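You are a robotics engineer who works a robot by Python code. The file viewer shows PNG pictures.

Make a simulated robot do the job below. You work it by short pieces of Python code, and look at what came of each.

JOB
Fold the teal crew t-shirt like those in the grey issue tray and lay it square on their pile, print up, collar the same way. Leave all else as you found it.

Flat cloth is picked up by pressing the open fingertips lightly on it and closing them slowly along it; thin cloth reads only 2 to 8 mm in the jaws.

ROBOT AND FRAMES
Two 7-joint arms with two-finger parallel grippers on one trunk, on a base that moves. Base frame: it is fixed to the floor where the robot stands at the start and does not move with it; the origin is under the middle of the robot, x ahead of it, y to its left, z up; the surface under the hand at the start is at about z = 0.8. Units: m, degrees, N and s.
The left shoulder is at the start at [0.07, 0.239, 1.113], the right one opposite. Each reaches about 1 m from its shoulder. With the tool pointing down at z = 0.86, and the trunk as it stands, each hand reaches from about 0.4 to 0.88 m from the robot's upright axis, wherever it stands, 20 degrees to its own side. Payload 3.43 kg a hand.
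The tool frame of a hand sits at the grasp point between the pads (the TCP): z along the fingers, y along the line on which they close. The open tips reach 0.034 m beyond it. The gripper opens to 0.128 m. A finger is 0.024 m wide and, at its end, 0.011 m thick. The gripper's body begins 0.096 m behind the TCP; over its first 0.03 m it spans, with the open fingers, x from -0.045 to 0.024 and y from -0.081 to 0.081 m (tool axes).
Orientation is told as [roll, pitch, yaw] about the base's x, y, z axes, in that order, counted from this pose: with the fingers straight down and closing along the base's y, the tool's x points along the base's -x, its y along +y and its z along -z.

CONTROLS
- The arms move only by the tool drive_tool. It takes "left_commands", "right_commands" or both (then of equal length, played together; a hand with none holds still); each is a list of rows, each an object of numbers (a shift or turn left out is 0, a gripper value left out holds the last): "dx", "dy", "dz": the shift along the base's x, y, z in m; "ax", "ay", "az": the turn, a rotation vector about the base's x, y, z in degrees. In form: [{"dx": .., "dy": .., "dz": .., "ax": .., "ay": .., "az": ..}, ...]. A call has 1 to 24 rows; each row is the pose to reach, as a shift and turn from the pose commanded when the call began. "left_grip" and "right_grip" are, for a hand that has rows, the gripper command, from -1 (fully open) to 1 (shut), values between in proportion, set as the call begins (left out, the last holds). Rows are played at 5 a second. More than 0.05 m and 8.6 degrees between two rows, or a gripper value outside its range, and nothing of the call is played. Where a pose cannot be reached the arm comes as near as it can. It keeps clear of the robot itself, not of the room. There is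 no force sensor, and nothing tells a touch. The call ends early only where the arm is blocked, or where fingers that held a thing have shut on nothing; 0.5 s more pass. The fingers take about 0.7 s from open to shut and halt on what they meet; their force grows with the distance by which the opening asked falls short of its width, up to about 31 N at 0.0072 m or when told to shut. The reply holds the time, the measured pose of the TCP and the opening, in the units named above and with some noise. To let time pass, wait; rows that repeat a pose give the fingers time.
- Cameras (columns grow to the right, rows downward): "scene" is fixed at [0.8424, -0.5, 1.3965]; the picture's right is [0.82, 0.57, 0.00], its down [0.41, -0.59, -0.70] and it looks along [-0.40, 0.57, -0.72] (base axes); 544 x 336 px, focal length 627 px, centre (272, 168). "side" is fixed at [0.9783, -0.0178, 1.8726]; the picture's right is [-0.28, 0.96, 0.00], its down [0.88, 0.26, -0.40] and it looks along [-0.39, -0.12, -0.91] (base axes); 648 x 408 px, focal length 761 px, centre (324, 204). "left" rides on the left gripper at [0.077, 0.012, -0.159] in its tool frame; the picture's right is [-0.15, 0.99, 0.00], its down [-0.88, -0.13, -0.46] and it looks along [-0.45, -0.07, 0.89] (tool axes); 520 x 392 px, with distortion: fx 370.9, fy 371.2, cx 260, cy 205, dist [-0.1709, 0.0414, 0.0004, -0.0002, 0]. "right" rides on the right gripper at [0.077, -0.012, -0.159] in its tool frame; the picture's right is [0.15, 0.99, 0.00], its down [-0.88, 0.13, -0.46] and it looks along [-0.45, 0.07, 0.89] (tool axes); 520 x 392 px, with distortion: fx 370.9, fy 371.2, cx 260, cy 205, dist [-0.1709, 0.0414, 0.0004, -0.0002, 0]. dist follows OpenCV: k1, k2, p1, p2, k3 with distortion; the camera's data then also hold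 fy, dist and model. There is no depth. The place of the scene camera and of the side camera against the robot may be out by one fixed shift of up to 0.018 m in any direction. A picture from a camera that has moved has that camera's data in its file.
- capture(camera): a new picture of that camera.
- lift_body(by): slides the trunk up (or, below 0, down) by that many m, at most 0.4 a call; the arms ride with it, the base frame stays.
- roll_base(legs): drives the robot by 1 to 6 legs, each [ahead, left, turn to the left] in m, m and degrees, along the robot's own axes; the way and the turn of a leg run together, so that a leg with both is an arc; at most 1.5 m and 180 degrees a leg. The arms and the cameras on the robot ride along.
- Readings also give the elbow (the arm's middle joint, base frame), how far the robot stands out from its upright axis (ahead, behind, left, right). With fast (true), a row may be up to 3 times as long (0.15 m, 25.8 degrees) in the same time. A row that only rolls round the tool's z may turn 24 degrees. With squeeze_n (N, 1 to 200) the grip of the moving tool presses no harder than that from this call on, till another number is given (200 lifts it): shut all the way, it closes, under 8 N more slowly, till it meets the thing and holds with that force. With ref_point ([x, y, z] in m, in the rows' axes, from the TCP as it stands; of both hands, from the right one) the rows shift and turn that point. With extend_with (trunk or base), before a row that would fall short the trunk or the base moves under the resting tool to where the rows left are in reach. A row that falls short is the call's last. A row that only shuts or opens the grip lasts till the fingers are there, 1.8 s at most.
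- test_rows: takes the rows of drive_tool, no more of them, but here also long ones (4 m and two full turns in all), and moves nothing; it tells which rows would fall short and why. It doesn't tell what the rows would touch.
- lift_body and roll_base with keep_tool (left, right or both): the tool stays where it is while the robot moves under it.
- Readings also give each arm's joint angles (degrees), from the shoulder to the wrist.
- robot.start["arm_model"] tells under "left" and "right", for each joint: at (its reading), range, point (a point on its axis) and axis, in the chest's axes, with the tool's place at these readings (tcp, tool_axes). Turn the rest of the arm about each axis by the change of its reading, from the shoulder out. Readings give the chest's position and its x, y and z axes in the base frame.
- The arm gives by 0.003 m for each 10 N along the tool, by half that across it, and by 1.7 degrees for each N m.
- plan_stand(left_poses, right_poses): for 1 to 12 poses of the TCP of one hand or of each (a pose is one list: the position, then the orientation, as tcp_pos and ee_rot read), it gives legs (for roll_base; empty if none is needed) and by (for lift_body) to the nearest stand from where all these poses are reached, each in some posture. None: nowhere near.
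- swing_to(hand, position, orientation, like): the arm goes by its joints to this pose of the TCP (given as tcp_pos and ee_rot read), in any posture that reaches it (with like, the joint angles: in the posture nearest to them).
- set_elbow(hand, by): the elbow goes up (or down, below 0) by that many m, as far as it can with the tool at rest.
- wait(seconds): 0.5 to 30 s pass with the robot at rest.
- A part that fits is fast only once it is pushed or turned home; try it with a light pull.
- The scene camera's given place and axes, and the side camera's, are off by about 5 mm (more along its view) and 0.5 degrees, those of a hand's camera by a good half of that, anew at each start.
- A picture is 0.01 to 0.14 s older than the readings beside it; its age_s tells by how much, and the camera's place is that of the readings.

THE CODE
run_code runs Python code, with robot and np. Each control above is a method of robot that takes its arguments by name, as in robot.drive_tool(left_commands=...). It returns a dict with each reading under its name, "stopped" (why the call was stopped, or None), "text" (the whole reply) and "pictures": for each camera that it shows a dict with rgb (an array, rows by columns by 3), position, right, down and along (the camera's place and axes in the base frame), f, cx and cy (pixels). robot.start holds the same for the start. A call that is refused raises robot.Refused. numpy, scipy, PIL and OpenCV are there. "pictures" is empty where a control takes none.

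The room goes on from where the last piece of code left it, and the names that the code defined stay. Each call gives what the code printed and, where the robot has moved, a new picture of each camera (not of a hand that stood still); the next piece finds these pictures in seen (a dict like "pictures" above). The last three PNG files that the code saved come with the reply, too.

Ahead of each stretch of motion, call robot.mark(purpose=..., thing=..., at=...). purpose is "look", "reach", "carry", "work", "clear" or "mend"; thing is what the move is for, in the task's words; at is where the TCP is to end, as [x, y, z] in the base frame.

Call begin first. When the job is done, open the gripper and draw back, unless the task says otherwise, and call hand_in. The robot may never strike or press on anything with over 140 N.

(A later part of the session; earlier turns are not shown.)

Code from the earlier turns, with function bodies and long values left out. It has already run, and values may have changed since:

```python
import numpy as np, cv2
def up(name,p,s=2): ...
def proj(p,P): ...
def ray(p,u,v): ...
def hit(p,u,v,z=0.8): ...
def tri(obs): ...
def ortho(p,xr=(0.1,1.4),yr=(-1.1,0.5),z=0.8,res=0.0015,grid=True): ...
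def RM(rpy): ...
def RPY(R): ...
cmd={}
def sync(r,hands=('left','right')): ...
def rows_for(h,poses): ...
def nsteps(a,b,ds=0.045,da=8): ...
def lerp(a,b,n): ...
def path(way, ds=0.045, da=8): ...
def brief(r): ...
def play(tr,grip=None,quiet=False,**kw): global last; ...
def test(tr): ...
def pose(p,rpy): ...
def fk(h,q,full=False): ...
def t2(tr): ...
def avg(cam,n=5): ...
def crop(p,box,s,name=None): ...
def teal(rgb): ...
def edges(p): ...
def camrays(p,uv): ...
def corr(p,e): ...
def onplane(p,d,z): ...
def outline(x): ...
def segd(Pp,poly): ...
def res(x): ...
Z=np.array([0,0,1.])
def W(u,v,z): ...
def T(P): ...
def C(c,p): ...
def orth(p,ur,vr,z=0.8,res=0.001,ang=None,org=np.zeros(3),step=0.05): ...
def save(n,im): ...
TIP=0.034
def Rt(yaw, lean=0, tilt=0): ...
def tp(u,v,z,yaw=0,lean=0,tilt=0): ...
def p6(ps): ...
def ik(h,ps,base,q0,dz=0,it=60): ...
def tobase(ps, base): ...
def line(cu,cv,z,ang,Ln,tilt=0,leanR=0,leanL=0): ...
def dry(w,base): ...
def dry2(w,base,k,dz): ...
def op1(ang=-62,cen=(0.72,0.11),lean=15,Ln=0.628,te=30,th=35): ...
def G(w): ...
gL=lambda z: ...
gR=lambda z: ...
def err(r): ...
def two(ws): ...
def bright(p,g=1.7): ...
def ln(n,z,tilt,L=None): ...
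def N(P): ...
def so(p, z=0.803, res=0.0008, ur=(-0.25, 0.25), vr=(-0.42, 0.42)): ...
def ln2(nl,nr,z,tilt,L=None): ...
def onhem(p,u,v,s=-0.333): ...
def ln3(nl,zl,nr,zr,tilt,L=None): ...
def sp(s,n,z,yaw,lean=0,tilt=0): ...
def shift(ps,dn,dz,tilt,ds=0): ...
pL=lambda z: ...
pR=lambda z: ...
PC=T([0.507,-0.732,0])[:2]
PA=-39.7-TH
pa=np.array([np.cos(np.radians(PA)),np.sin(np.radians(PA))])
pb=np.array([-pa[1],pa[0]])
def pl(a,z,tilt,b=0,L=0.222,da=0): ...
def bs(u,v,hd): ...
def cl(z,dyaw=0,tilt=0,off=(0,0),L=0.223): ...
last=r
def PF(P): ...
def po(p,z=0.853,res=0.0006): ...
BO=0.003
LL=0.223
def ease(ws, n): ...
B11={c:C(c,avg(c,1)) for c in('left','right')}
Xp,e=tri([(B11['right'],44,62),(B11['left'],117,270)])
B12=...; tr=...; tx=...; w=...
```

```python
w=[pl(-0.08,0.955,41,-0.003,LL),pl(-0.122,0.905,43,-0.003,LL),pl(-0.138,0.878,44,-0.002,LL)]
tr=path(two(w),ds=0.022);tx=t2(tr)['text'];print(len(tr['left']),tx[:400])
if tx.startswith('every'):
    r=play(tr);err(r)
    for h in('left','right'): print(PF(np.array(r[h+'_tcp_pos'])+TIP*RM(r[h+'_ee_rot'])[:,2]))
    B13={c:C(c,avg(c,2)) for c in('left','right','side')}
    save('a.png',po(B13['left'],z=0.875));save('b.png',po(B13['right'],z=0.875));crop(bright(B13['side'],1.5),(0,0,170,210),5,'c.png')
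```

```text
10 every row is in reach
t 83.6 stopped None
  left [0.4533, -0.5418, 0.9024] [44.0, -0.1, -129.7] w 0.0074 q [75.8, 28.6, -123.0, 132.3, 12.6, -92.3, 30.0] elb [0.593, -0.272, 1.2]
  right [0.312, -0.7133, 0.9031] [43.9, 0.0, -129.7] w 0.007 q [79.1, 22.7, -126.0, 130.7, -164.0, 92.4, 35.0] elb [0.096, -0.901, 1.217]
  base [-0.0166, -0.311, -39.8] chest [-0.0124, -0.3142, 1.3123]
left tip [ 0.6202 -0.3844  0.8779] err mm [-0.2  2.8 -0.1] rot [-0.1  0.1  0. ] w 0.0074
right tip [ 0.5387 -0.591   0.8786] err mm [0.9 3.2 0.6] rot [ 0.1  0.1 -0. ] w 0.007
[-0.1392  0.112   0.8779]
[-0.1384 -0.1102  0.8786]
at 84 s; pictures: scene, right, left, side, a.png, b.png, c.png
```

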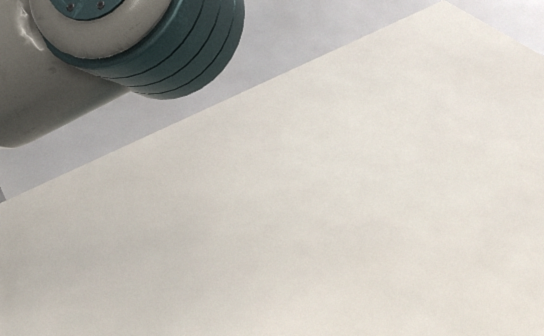

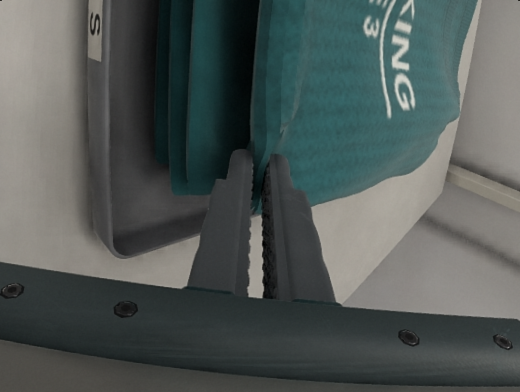

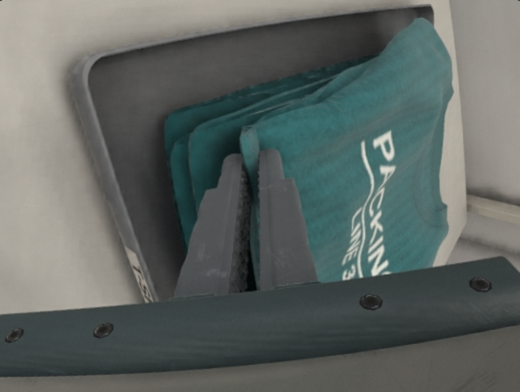

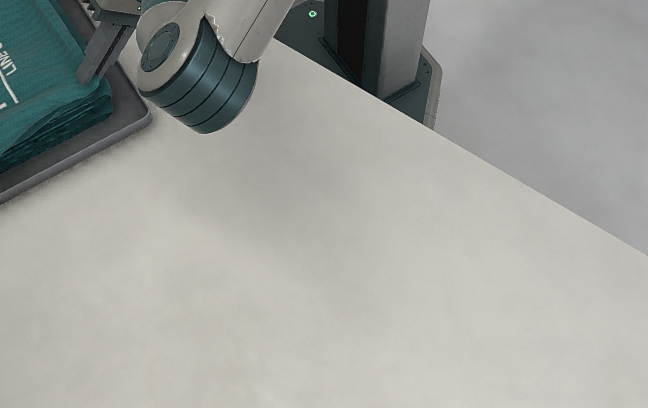

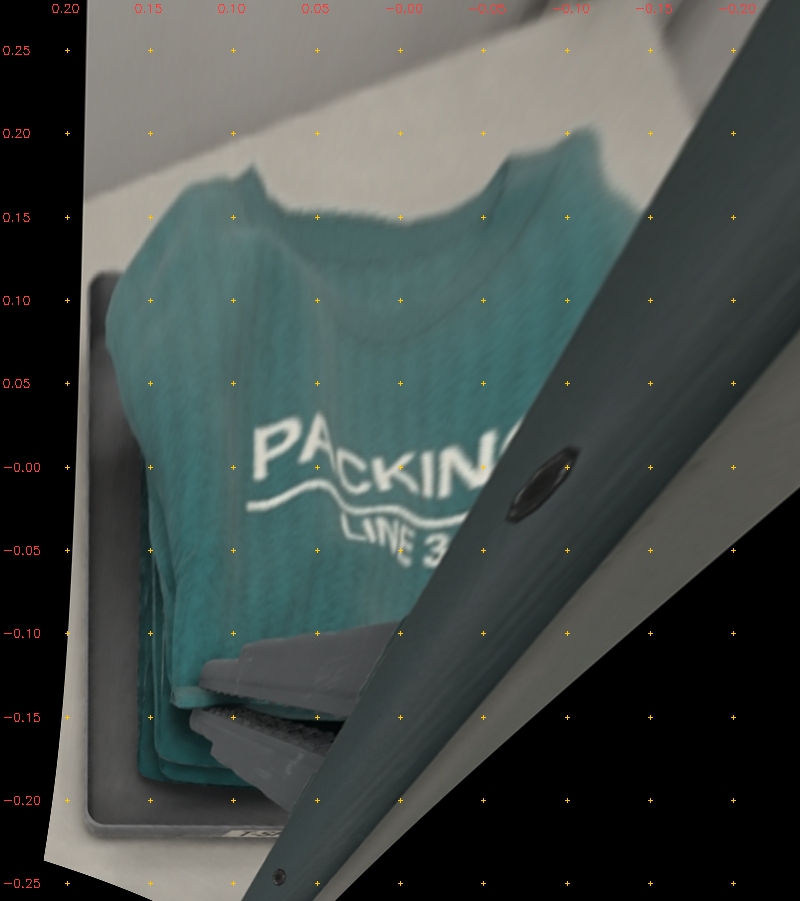

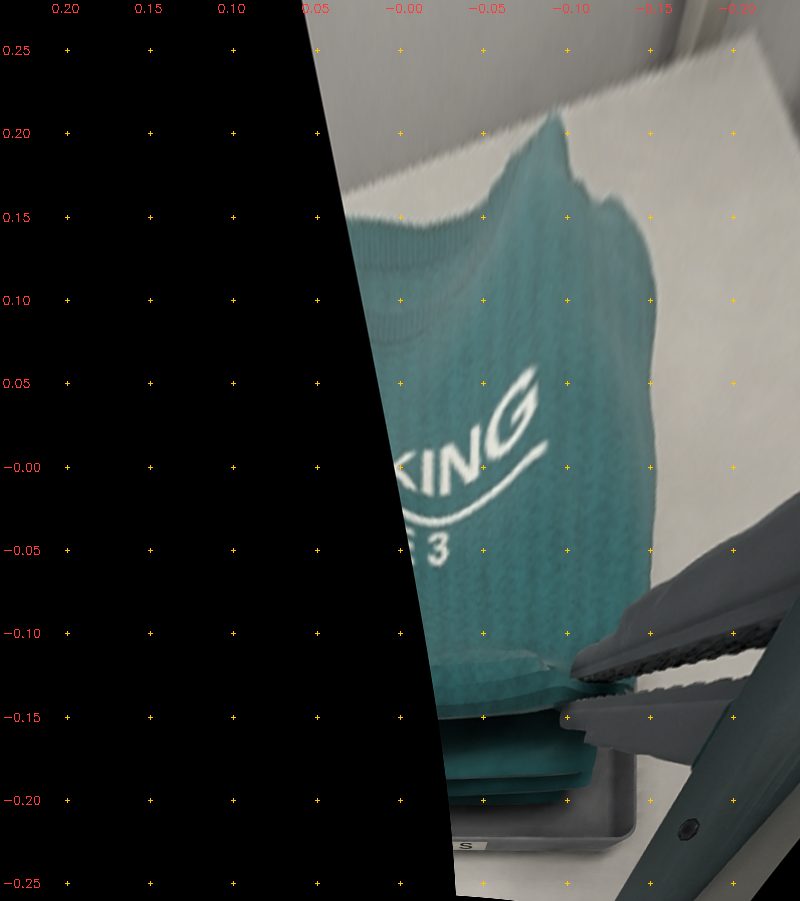

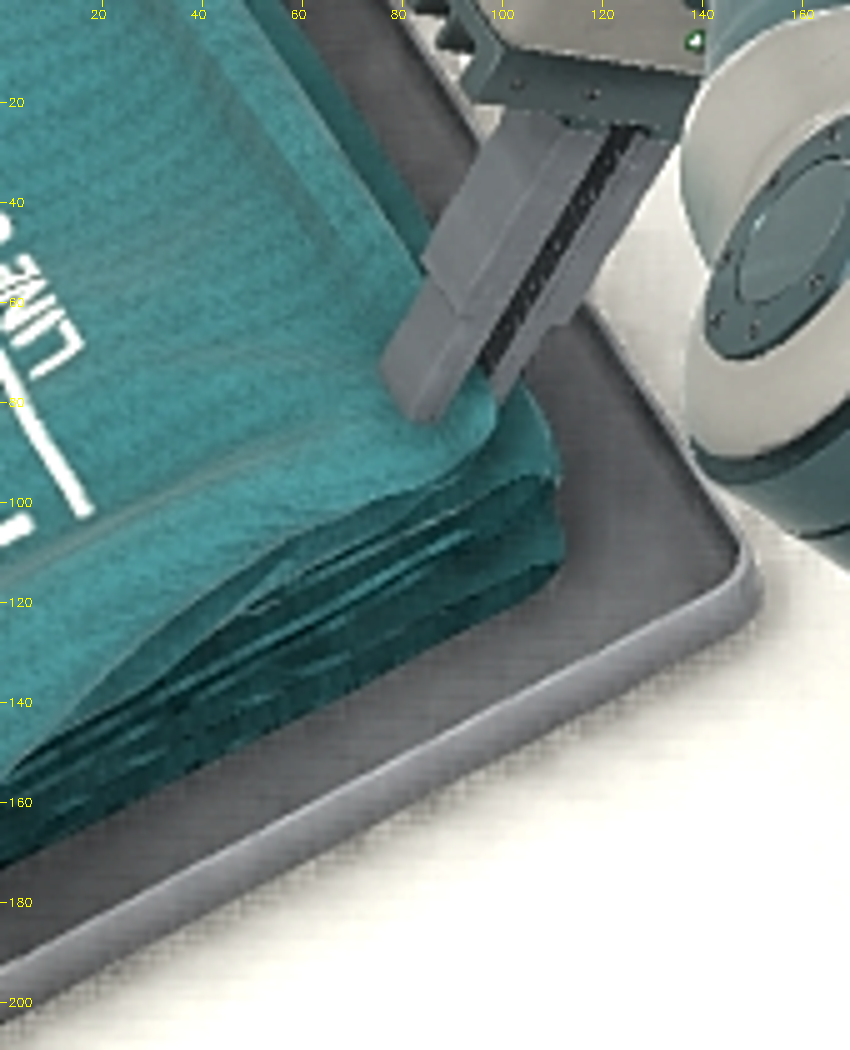

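```python
crop(bright(B13['left'],1.6),(300,0,490,290),4,'a.png');crop(bright(B13['right'],1.5),(330,0,510,220),5,'b.png')
print(PF(tri([(B13['left'],363,142),(B13['side'],16.5,102)])[0]),tri([(B13['left'],363,142),(B13['side'],16.5,102)])[1])
```

```text
[-0.0345  0.0956  0.8827] [array([0.3, 0.4]), array([0.2, 0.2])]
at 84 s; pictures: a.png, b.png
```

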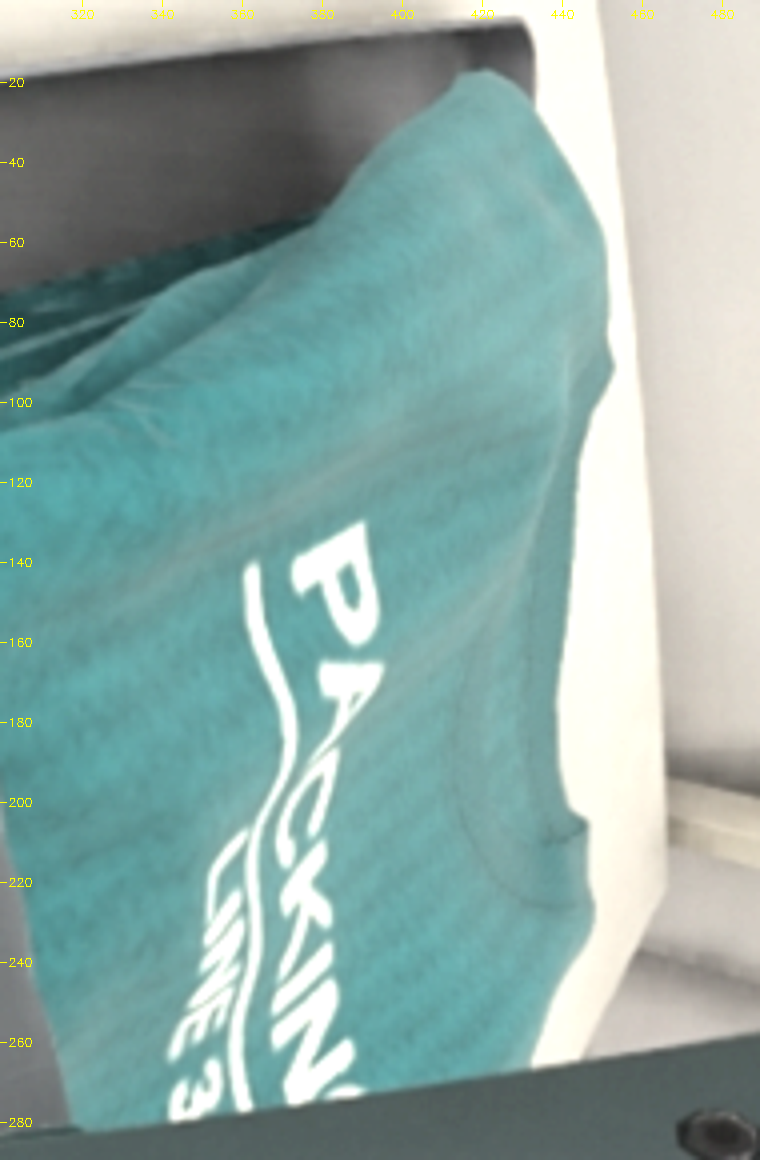

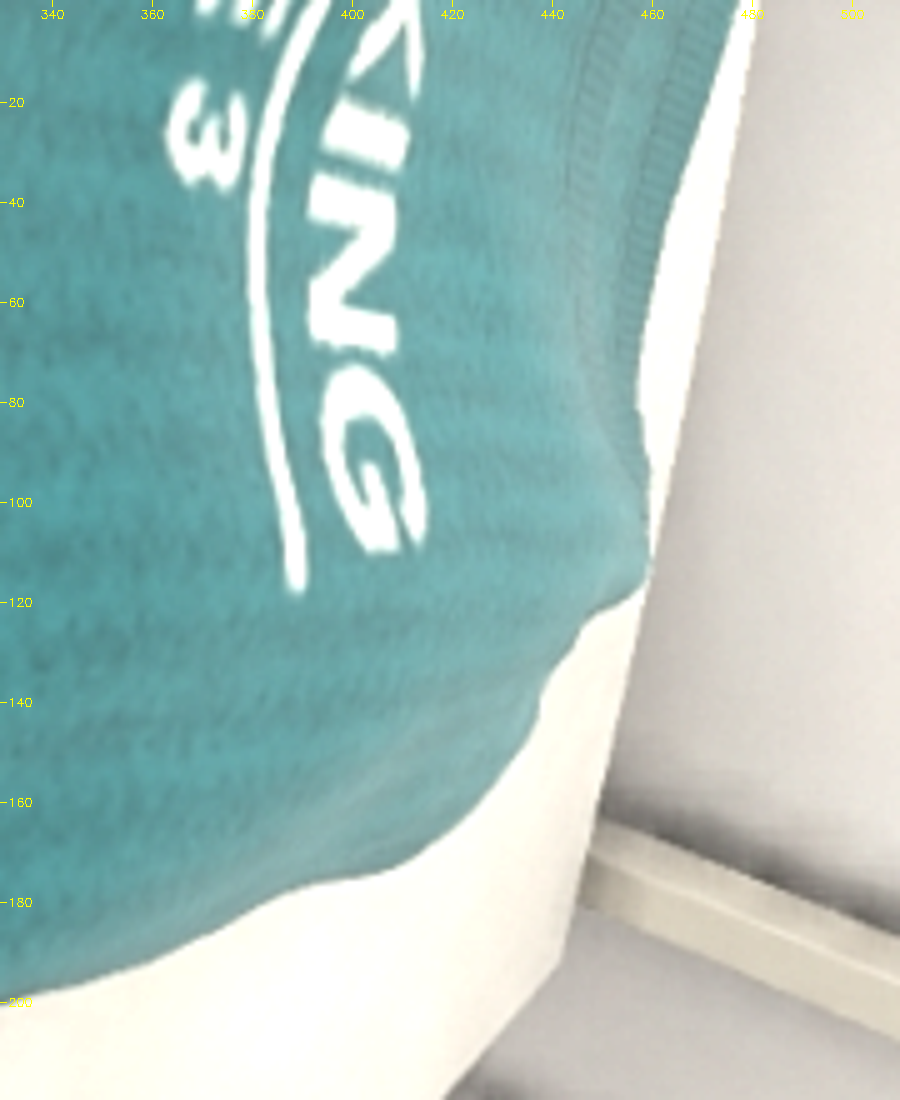

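```python
for nm,l,r_ in[('3',(346,275),(371,26)),('I',(376,241),(402,27)),('N',(377,258),(400,52)),('collar base R',(447,228),(459,112)),('tipR',(446,206),(458,85)),('bar',(360,275),(381,30))]:
    Xp,e=tri([(B13['left'],*l),(B13['right'],*r_)]);print(nm,PF(Xp),e)
for z in(0.85,0.865,0.88): print(z,'bulge',PF(hit(B13['left'],420,17,z)),'tipL',PF(hit(B13['left'],452,91,z)),'R side',PF(hit(B13['right'],410,172,z)),PF(hit(B13['right'],340,197,z)))
```

```text
3 [-0.0515 -0.0222  0.8748] [array([1.4, 0.2]), array([-1.8, -0.6])]
I [ 0.0009 -0.0167  0.8724] [array([-0.2, -0.1]), array([0.3, 0.1])]
N [-7.000e-04 -3.490e-02  8.756e-01] [array([0.7, 0.1]), array([-0.8, -0.3])]
collar base R [ 0.1626 -0.0841  0.887 ] [array([0.5, 0.1]), array([-0.5, -0.2])]
tipR [ 0.1697 -0.0567  0.8773] [array([-1.7, -0.3]), array([1.9, 0.6])]
bar [-0.0443 -0.0236  0.8816] [array([-1.5, -0.2]), array([2. , 0.6])]
0.85 bulge [0.143  0.1749 0.85  ] tipL [0.2489 0.074  0.85  ] R side [ 0.1745 -0.1752  0.85  ] [ 0.0114 -0.1733  0.85  ]
0.865 bulge [0.1082 0.1762 0.865 ] tipL [0.2051 0.0839 0.865 ] R side [ 0.1319 -0.1619  0.865 ] [-0.0159 -0.1601  0.865 ]
0.88 bulge [0.0735 0.1775 0.88  ] tipL [0.1613 0.0938 0.88  ] R side [ 0.0892 -0.1485  0.88  ] [-0.0432 -0.1469  0.88  ]
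at 84 s; pictures: none, as the robot has not moved
```

```python
ww=two([pl(-0.150,0.887,44,-0.002,LL),pl(-0.175,0.912,38,-0.002,LL),pl(-0.17,0.98,22,0,0.25),pl(-0.06,1.10,8,0,0.30)])
tr=path(ww,ds=0.04,da=7);tx=t2(tr)['text'];print(len(tr['left']),tx[:400])
if tx.startswith('every'):
    robot.mark(purpose='clear',thing='teal crew t-shirt, let go on the pile',at=[float(a) for a in ww['right'][-1][0]])
    first={h:[(cmd[h][0]+0.002*Z,cmd[h][1]),(cmd[h][0]+0.003*Z,cmd[h][1])] for h in ww}
    r=play({h:first[h]+tr[h] for h in ww},grip={'left':G(0.032),'right':G(0.032)});err(r)
    B14={c:C(c,avg(c,3)) for c in('left','right','side')}
    save('a.png',po(bright(B14['left'],1.4),z=0.87));save('b.png',po(bright(B14['right'],1.3),z=0.87));crop(bright(B14['side'],1.5),(0,0,170,210),5,'c.png')
```

```text
10 every row is in reach
t 87.3 stopped None
  left [0.5555, -0.5727, 1.1328] [7.9, -0.3, -129.9] w 0.0324 q [104.6, 36.8, -101.3, 108.2, 92.8, -81.0, -19.3] elb [0.609, -0.22, 1.398]
  right [0.3639, -0.8042, 1.1332] [8.2, -0.2, -129.5] w 0.0319 q [106.1, 32.5, -103.3, 107.0, -86.4, 79.5, -16.9] elb [0.034, -0.93, 1.411]
  base [-0.0166, -0.311, -39.8] chest [-0.0119, -0.3146, 1.3127]
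left tip [ 0.7093 -0.3754  1.0991] err mm [ 1.6  3.2 -0.9] rot [-0.2  0.3 -0.2] w 0.0324
right tip [ 0.5986 -0.6547  1.0995] err mm [ 1.8  2.5 -0.5] rot [-0.3 -0.   0.2] w 0.0319
at 87 s; pictures: scene, right, left, side, a.png, b.png, c.png
```

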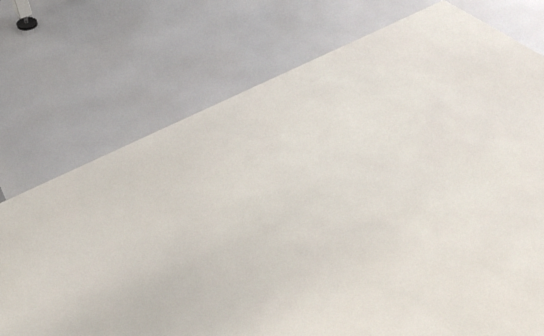

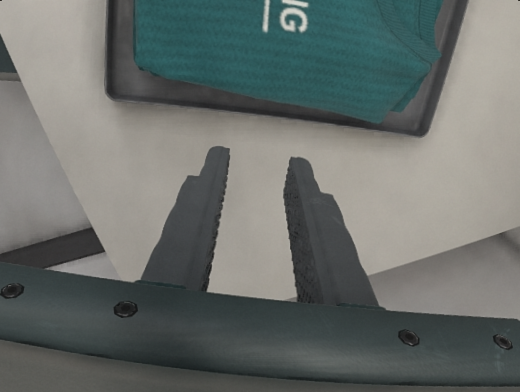

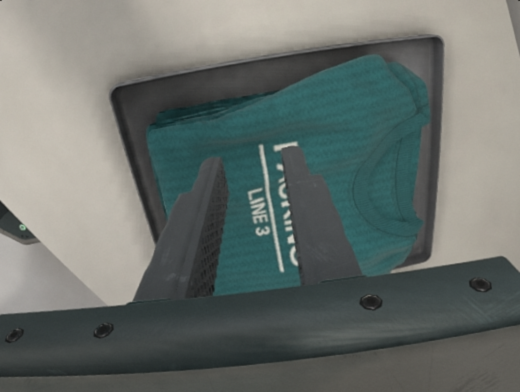

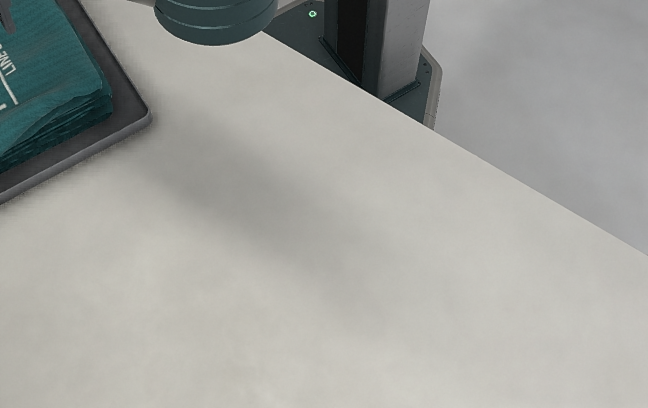

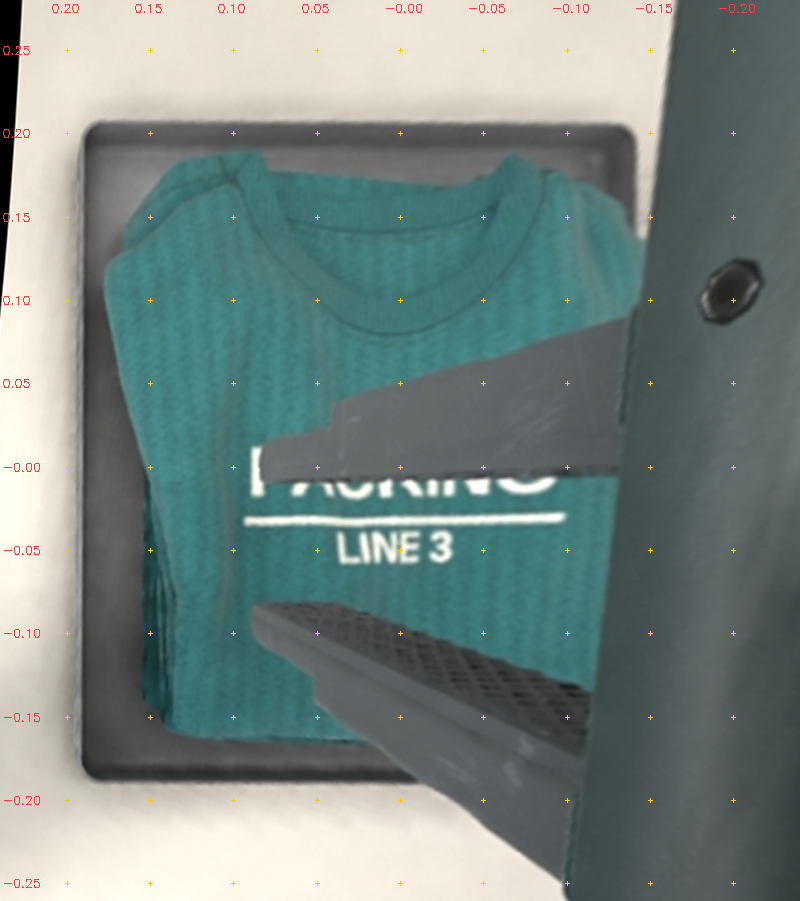

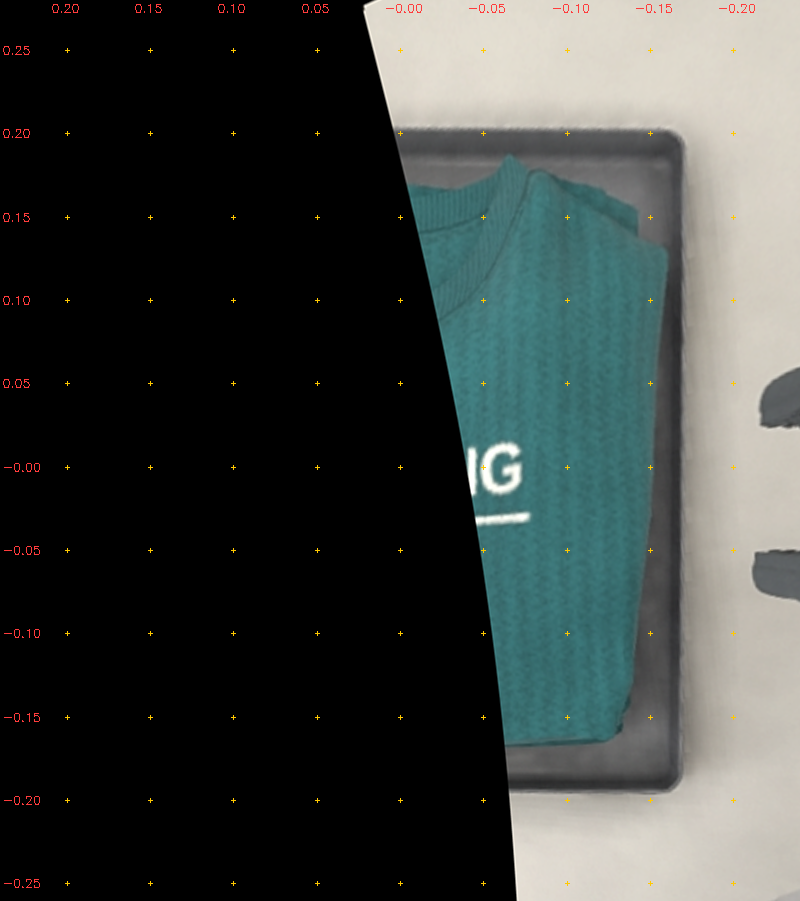

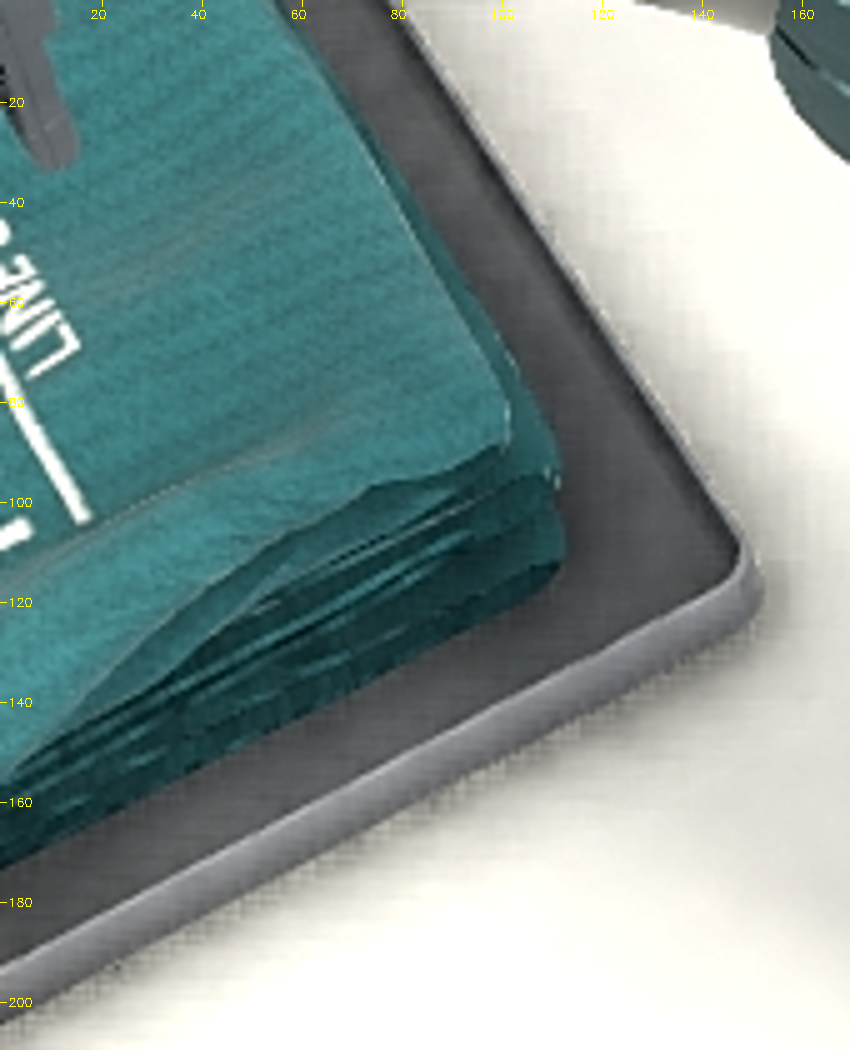

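```python
def pp(a,b,z,lean=0,tilt=0,dy=0): return tp(*(PC+a*pa+b*pb),z,PA-90+dy,lean,tilt)
# take out the small offset between my record of the aim and the readings
sync(last)
AM_=0.078
ww={'left':[pp(AM_,0.204,0.93),pp(AM_,0.204,0.85)],'right':[pp(AM_,-0.188,0.93),pp(AM_,-0.188,0.85)]}
tr=path(ww,ds=0.035,da=7);tx=t2(tr)['text'];print(len(tr['left']),tx[:400])
def tips(r):
    for h in('left','right'): print(h,PF(np.array(r[h+'_tcp_pos'])+TIP*RM(r[h+'_ee_rot'])[:,2]),'err',np.round(1000*(np.array(r[h+'_tcp_pos'])-cmd[h][0]),1),r[h+'_width'])
if tx.startswith('every'):
    robot.mark(purpose='mend',thing='teal crew t-shirt, tuck in the shoulders that overhang the pile',at=[float(a) for a in pp(AM_,0.137,0.858)[0]])
    r=play(tr,grip={'left':G(0.062),'right':G(0.062)},quiet=True);tips(r)
    B15={c:C(c,avg(c,3)) for c in('left','right')}
    up('a.png',bright(B15['left'],1.6));up('b.png',bright(B15['right'],1.4))
```

```text
10 every row is in reach
left [0.0776 0.2036 0.8504] err [-0.7 -0.1  0.4] 0.0624
right [ 0.0778 -0.1877  0.8499] err [ 0.1  0.2 -0.1] 0.0619
at 91 s; pictures: scene, right, left, side, a.png, b.png
```

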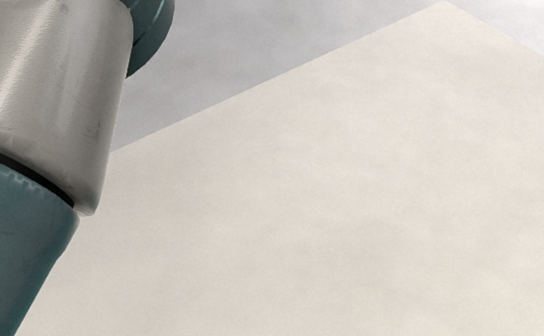

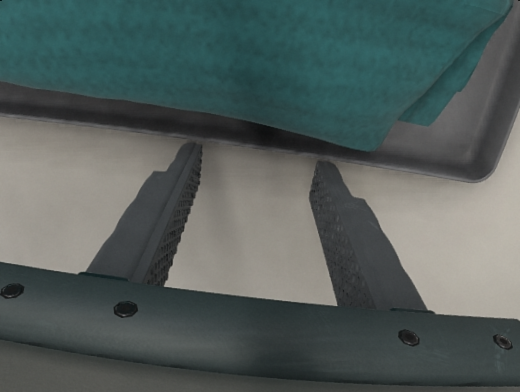

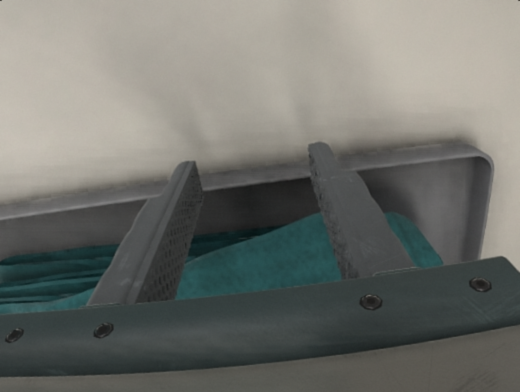

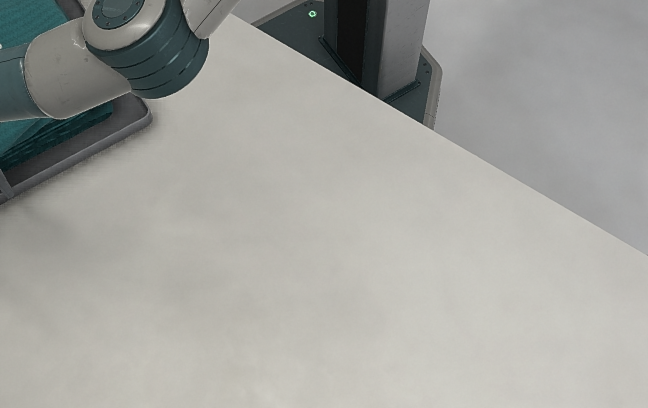

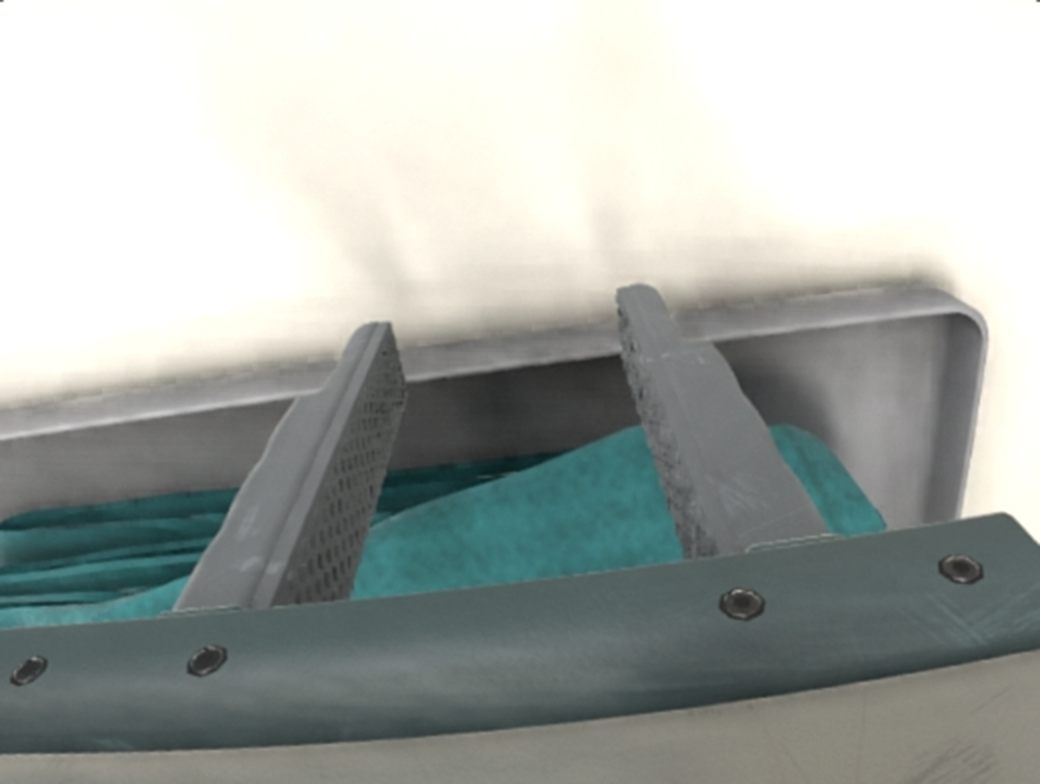

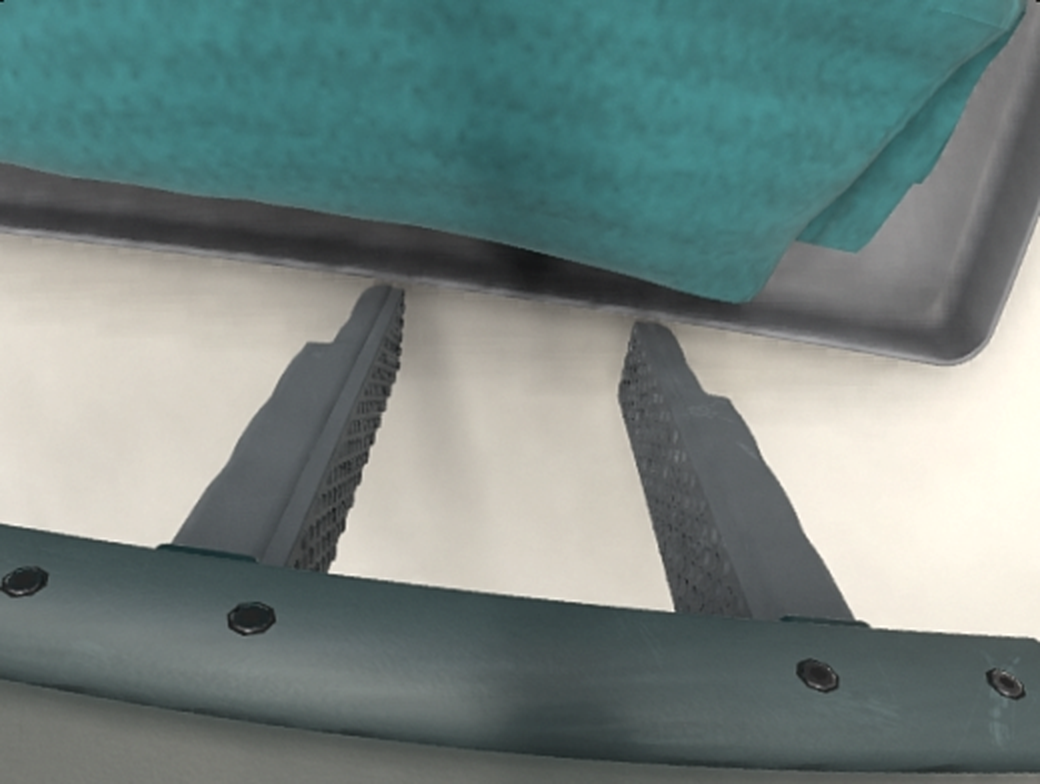

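```python
Xp,e=tri([(B15['right'],374,151),(B14['right'],381,123)]);print('right corner',PF(Xp),e)
Xp,e=tri([(B15['right'],428,126),(B14['right'],402,111)]);print('right lower corner',PF(Xp),e)
for q in[(200,255),(260,234),(312,214),(392,213)]:
    print(q,[PF(hit(B15['left'],*q,z))[:2].tolist() for z in(0.84,0.85,0.86,0.87)])
for q in[(200,110),(260,123),(320,140)]:
    print(q,[PF(hit(B15['right'],*q,z))[:2].tolist() for z in(0.85,0.86,0.87,0.88)])
for q in[(290,86),(330,67),(374,55),(396,60)]:
    print('B14',q,[PF(hit(B14['left'],*q,z))[:2].tolist() for z in(0.84,0.85,0.86,0.87)])
```

```text
right corner [ 0.1335 -0.1604  0.8669] [array([0.1, 0.1]), array([-0.1, -0.1])]
right lower corner [ 0.1539 -0.1409  0.8736] [array([ 0.2, -1.8]), array([-0.1,  0.6])]
(200, 255) [[0.0316, 0.1461], [0.0344, 0.1527], [0.0373, 0.1592], [0.0401, 0.1658]]
(260, 234) [[0.0736, 0.1564], [0.0744, 0.1624], [0.0752, 0.1685], [0.076, 0.1745]]
(312, 214) [[0.1081, 0.1659], [0.1072, 0.1715], [0.1063, 0.1771], [0.1054, 0.1827]]
(392, 213) [[0.1596, 0.1587], [0.1562, 0.1647], [0.1528, 0.1706], [0.1494, 0.1765]]
(200, 110) [[0.0434, -0.1569], [0.0448, -0.1545], [0.0461, -0.1521], [0.0474, -0.1497]]
(260, 123) [[0.0754, -0.1594], [0.0751, -0.1569], [0.0747, -0.1544], [0.0744, -0.1518]]
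(320, 140) [[0.1087, -0.1637], [0.1066, -0.161], [0.1045, -0.1583], [0.1025, -0.1555]]
B14 (290, 86) [[0.0177, 0.1503], [0.0156, 0.1521], [0.0136, 0.1539], [0.0116, 0.1557]]
B14 (330, 67) [[0.0701, 0.1655], [0.067, 0.167], [0.0638, 0.1684], [0.0606, 0.1699]]
B14 (374, 55) [[0.1285, 0.1725], [0.1241, 0.1738], [0.1196, 0.1751], [0.1152, 0.1764]]
B14 (396, 60) [[0.1584, 0.1627], [0.1533, 0.1643], [0.1482, 0.1658], [0.1431, 0.1673]]
at 91 s; pictures: none, as the robot has not moved
```

```python
ww={'left':[pp(AM_,0.186,0.848),pp(AM_,0.166,0.851),pp(AM_,0.154,0.857),pp(AM_,0.137,0.858)],
    'right':[pp(AM_,-0.174,0.85),pp(AM_,-0.159,0.853),pp(AM_,-0.149,0.857),pp(AM_,-0.134,0.858)]}
tr=path(ww,ds=0.009);tx=t2(tr)['text'];print(len(tr['left']),tx[:400])
if tx.startswith('every'):
    r=play(tr,quiet=True);tips(r)
    B16={c:C(c,avg(c,3)) for c in('left','right')}
    up('a.png',bright(B16['left'],1.6));up('b.png',bright(B16['right'],1.4))
```

```text
10 every row is in reach
left [0.0788 0.1387 0.8597] err [1.5 0.8 1.7] 0.0619
right [ 0.0781 -0.1336  0.8591] err [0.4 0.3 1.1] 0.0619
at 94 s; pictures: scene, right, left, side, a.png, b.png
```

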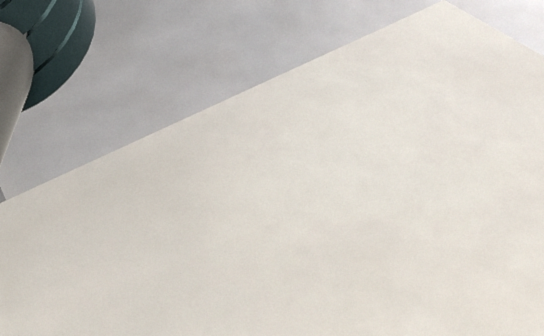

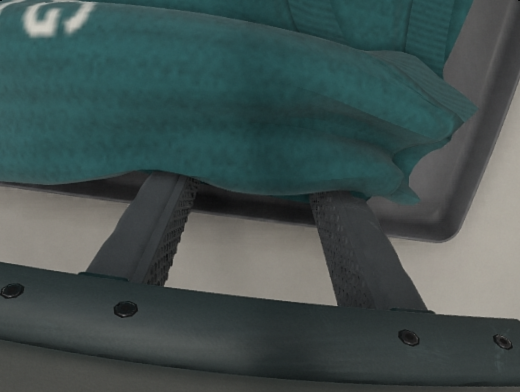

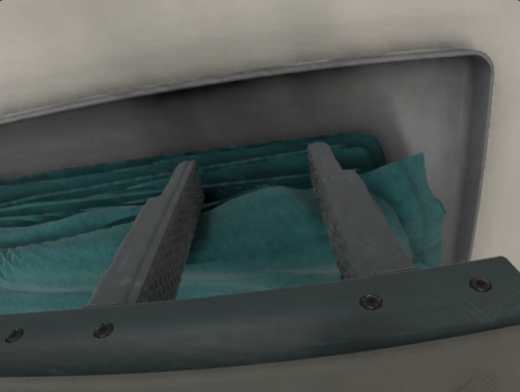

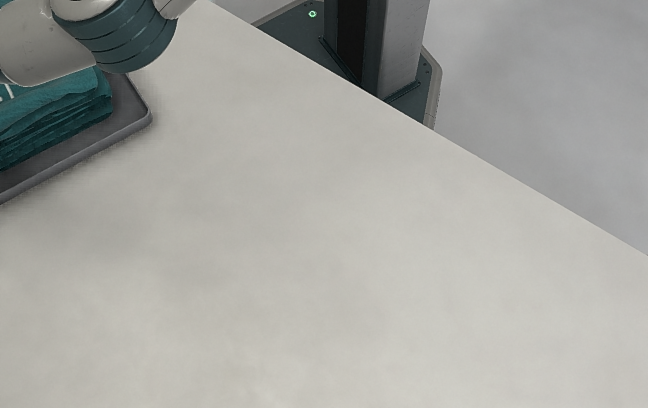

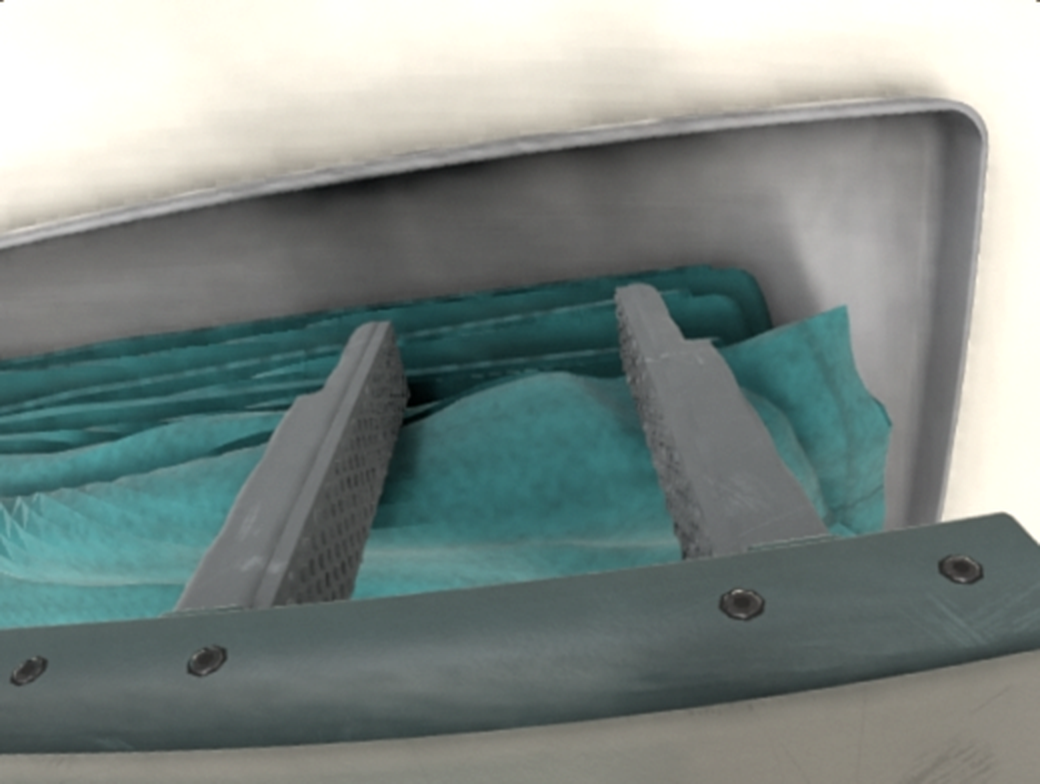

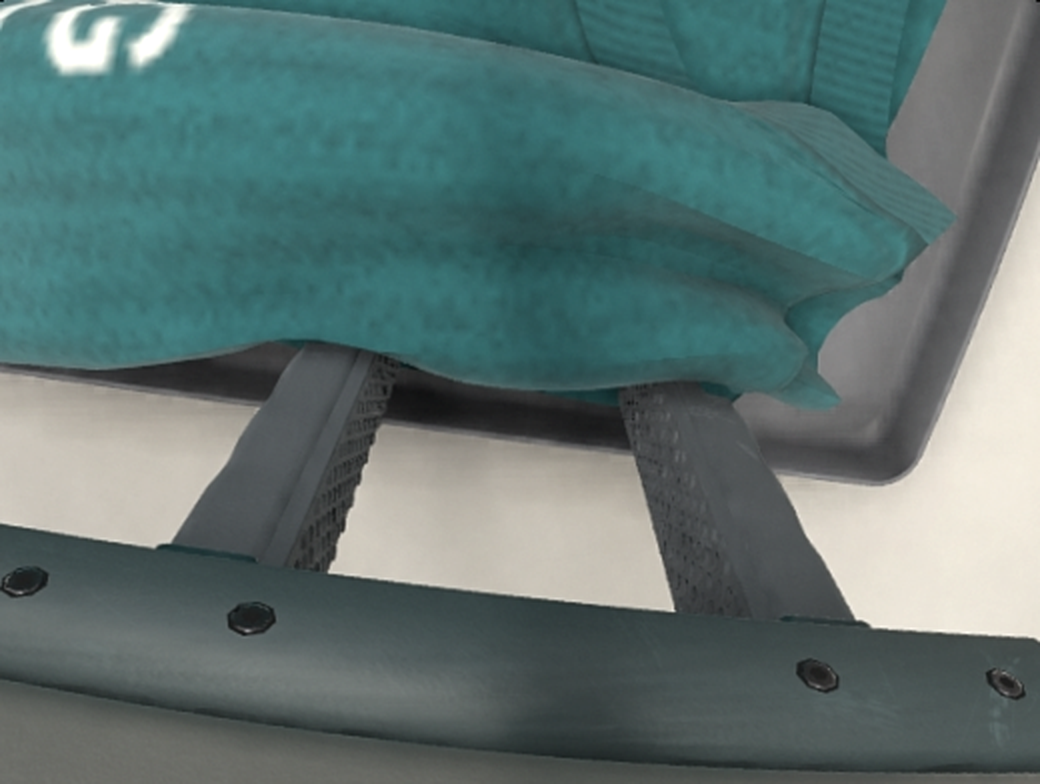

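```python
ww={'left':[pp(AM_,0.141,0.866),pp(AM_,0.165,0.885),pp(AM_,0.18,0.94),pp(0.03,0.17,1.10,0,4)],
    'right':[pp(AM_,-0.138,0.866),pp(AM_,-0.162,0.885),pp(AM_,-0.175,0.94),pp(0.03,-0.13,1.10,0,4)]}
tr=path(ww,ds=0.03);tx=t2(tr)['text'];print(len(tr['left']),tx[:400])
if tx.startswith('every'):
    robot.mark(purpose='clear',thing='teal crew t-shirt on the pile',at=[float(a) for a in ww['right'][-1][0]])
    r=play(tr,grip={'left':G(0.062),'right':G(0.062)},quiet=True);tips(r)
    B17={c:C(c,avg(c,3)) for c in('left','right','side')}
    save('a.png',po(bright(B17['left'],1.4),z=0.87));save('b.png',po(bright(B17['right'],1.3),z=0.87));crop(bright(B17['side'],1.5),(0,0,170,210),5,'c.png')
```

```text
11 every row is in reach
left [0.0285 0.1697 1.1007] err [-1.4  0.5  0.7] 0.0619
right [ 0.0293 -0.1298  1.1008] err [-0.3  0.5  0.8] 0.0619
at 97 s; pictures: scene, right, left, side, a.png, b.png, c.png
```

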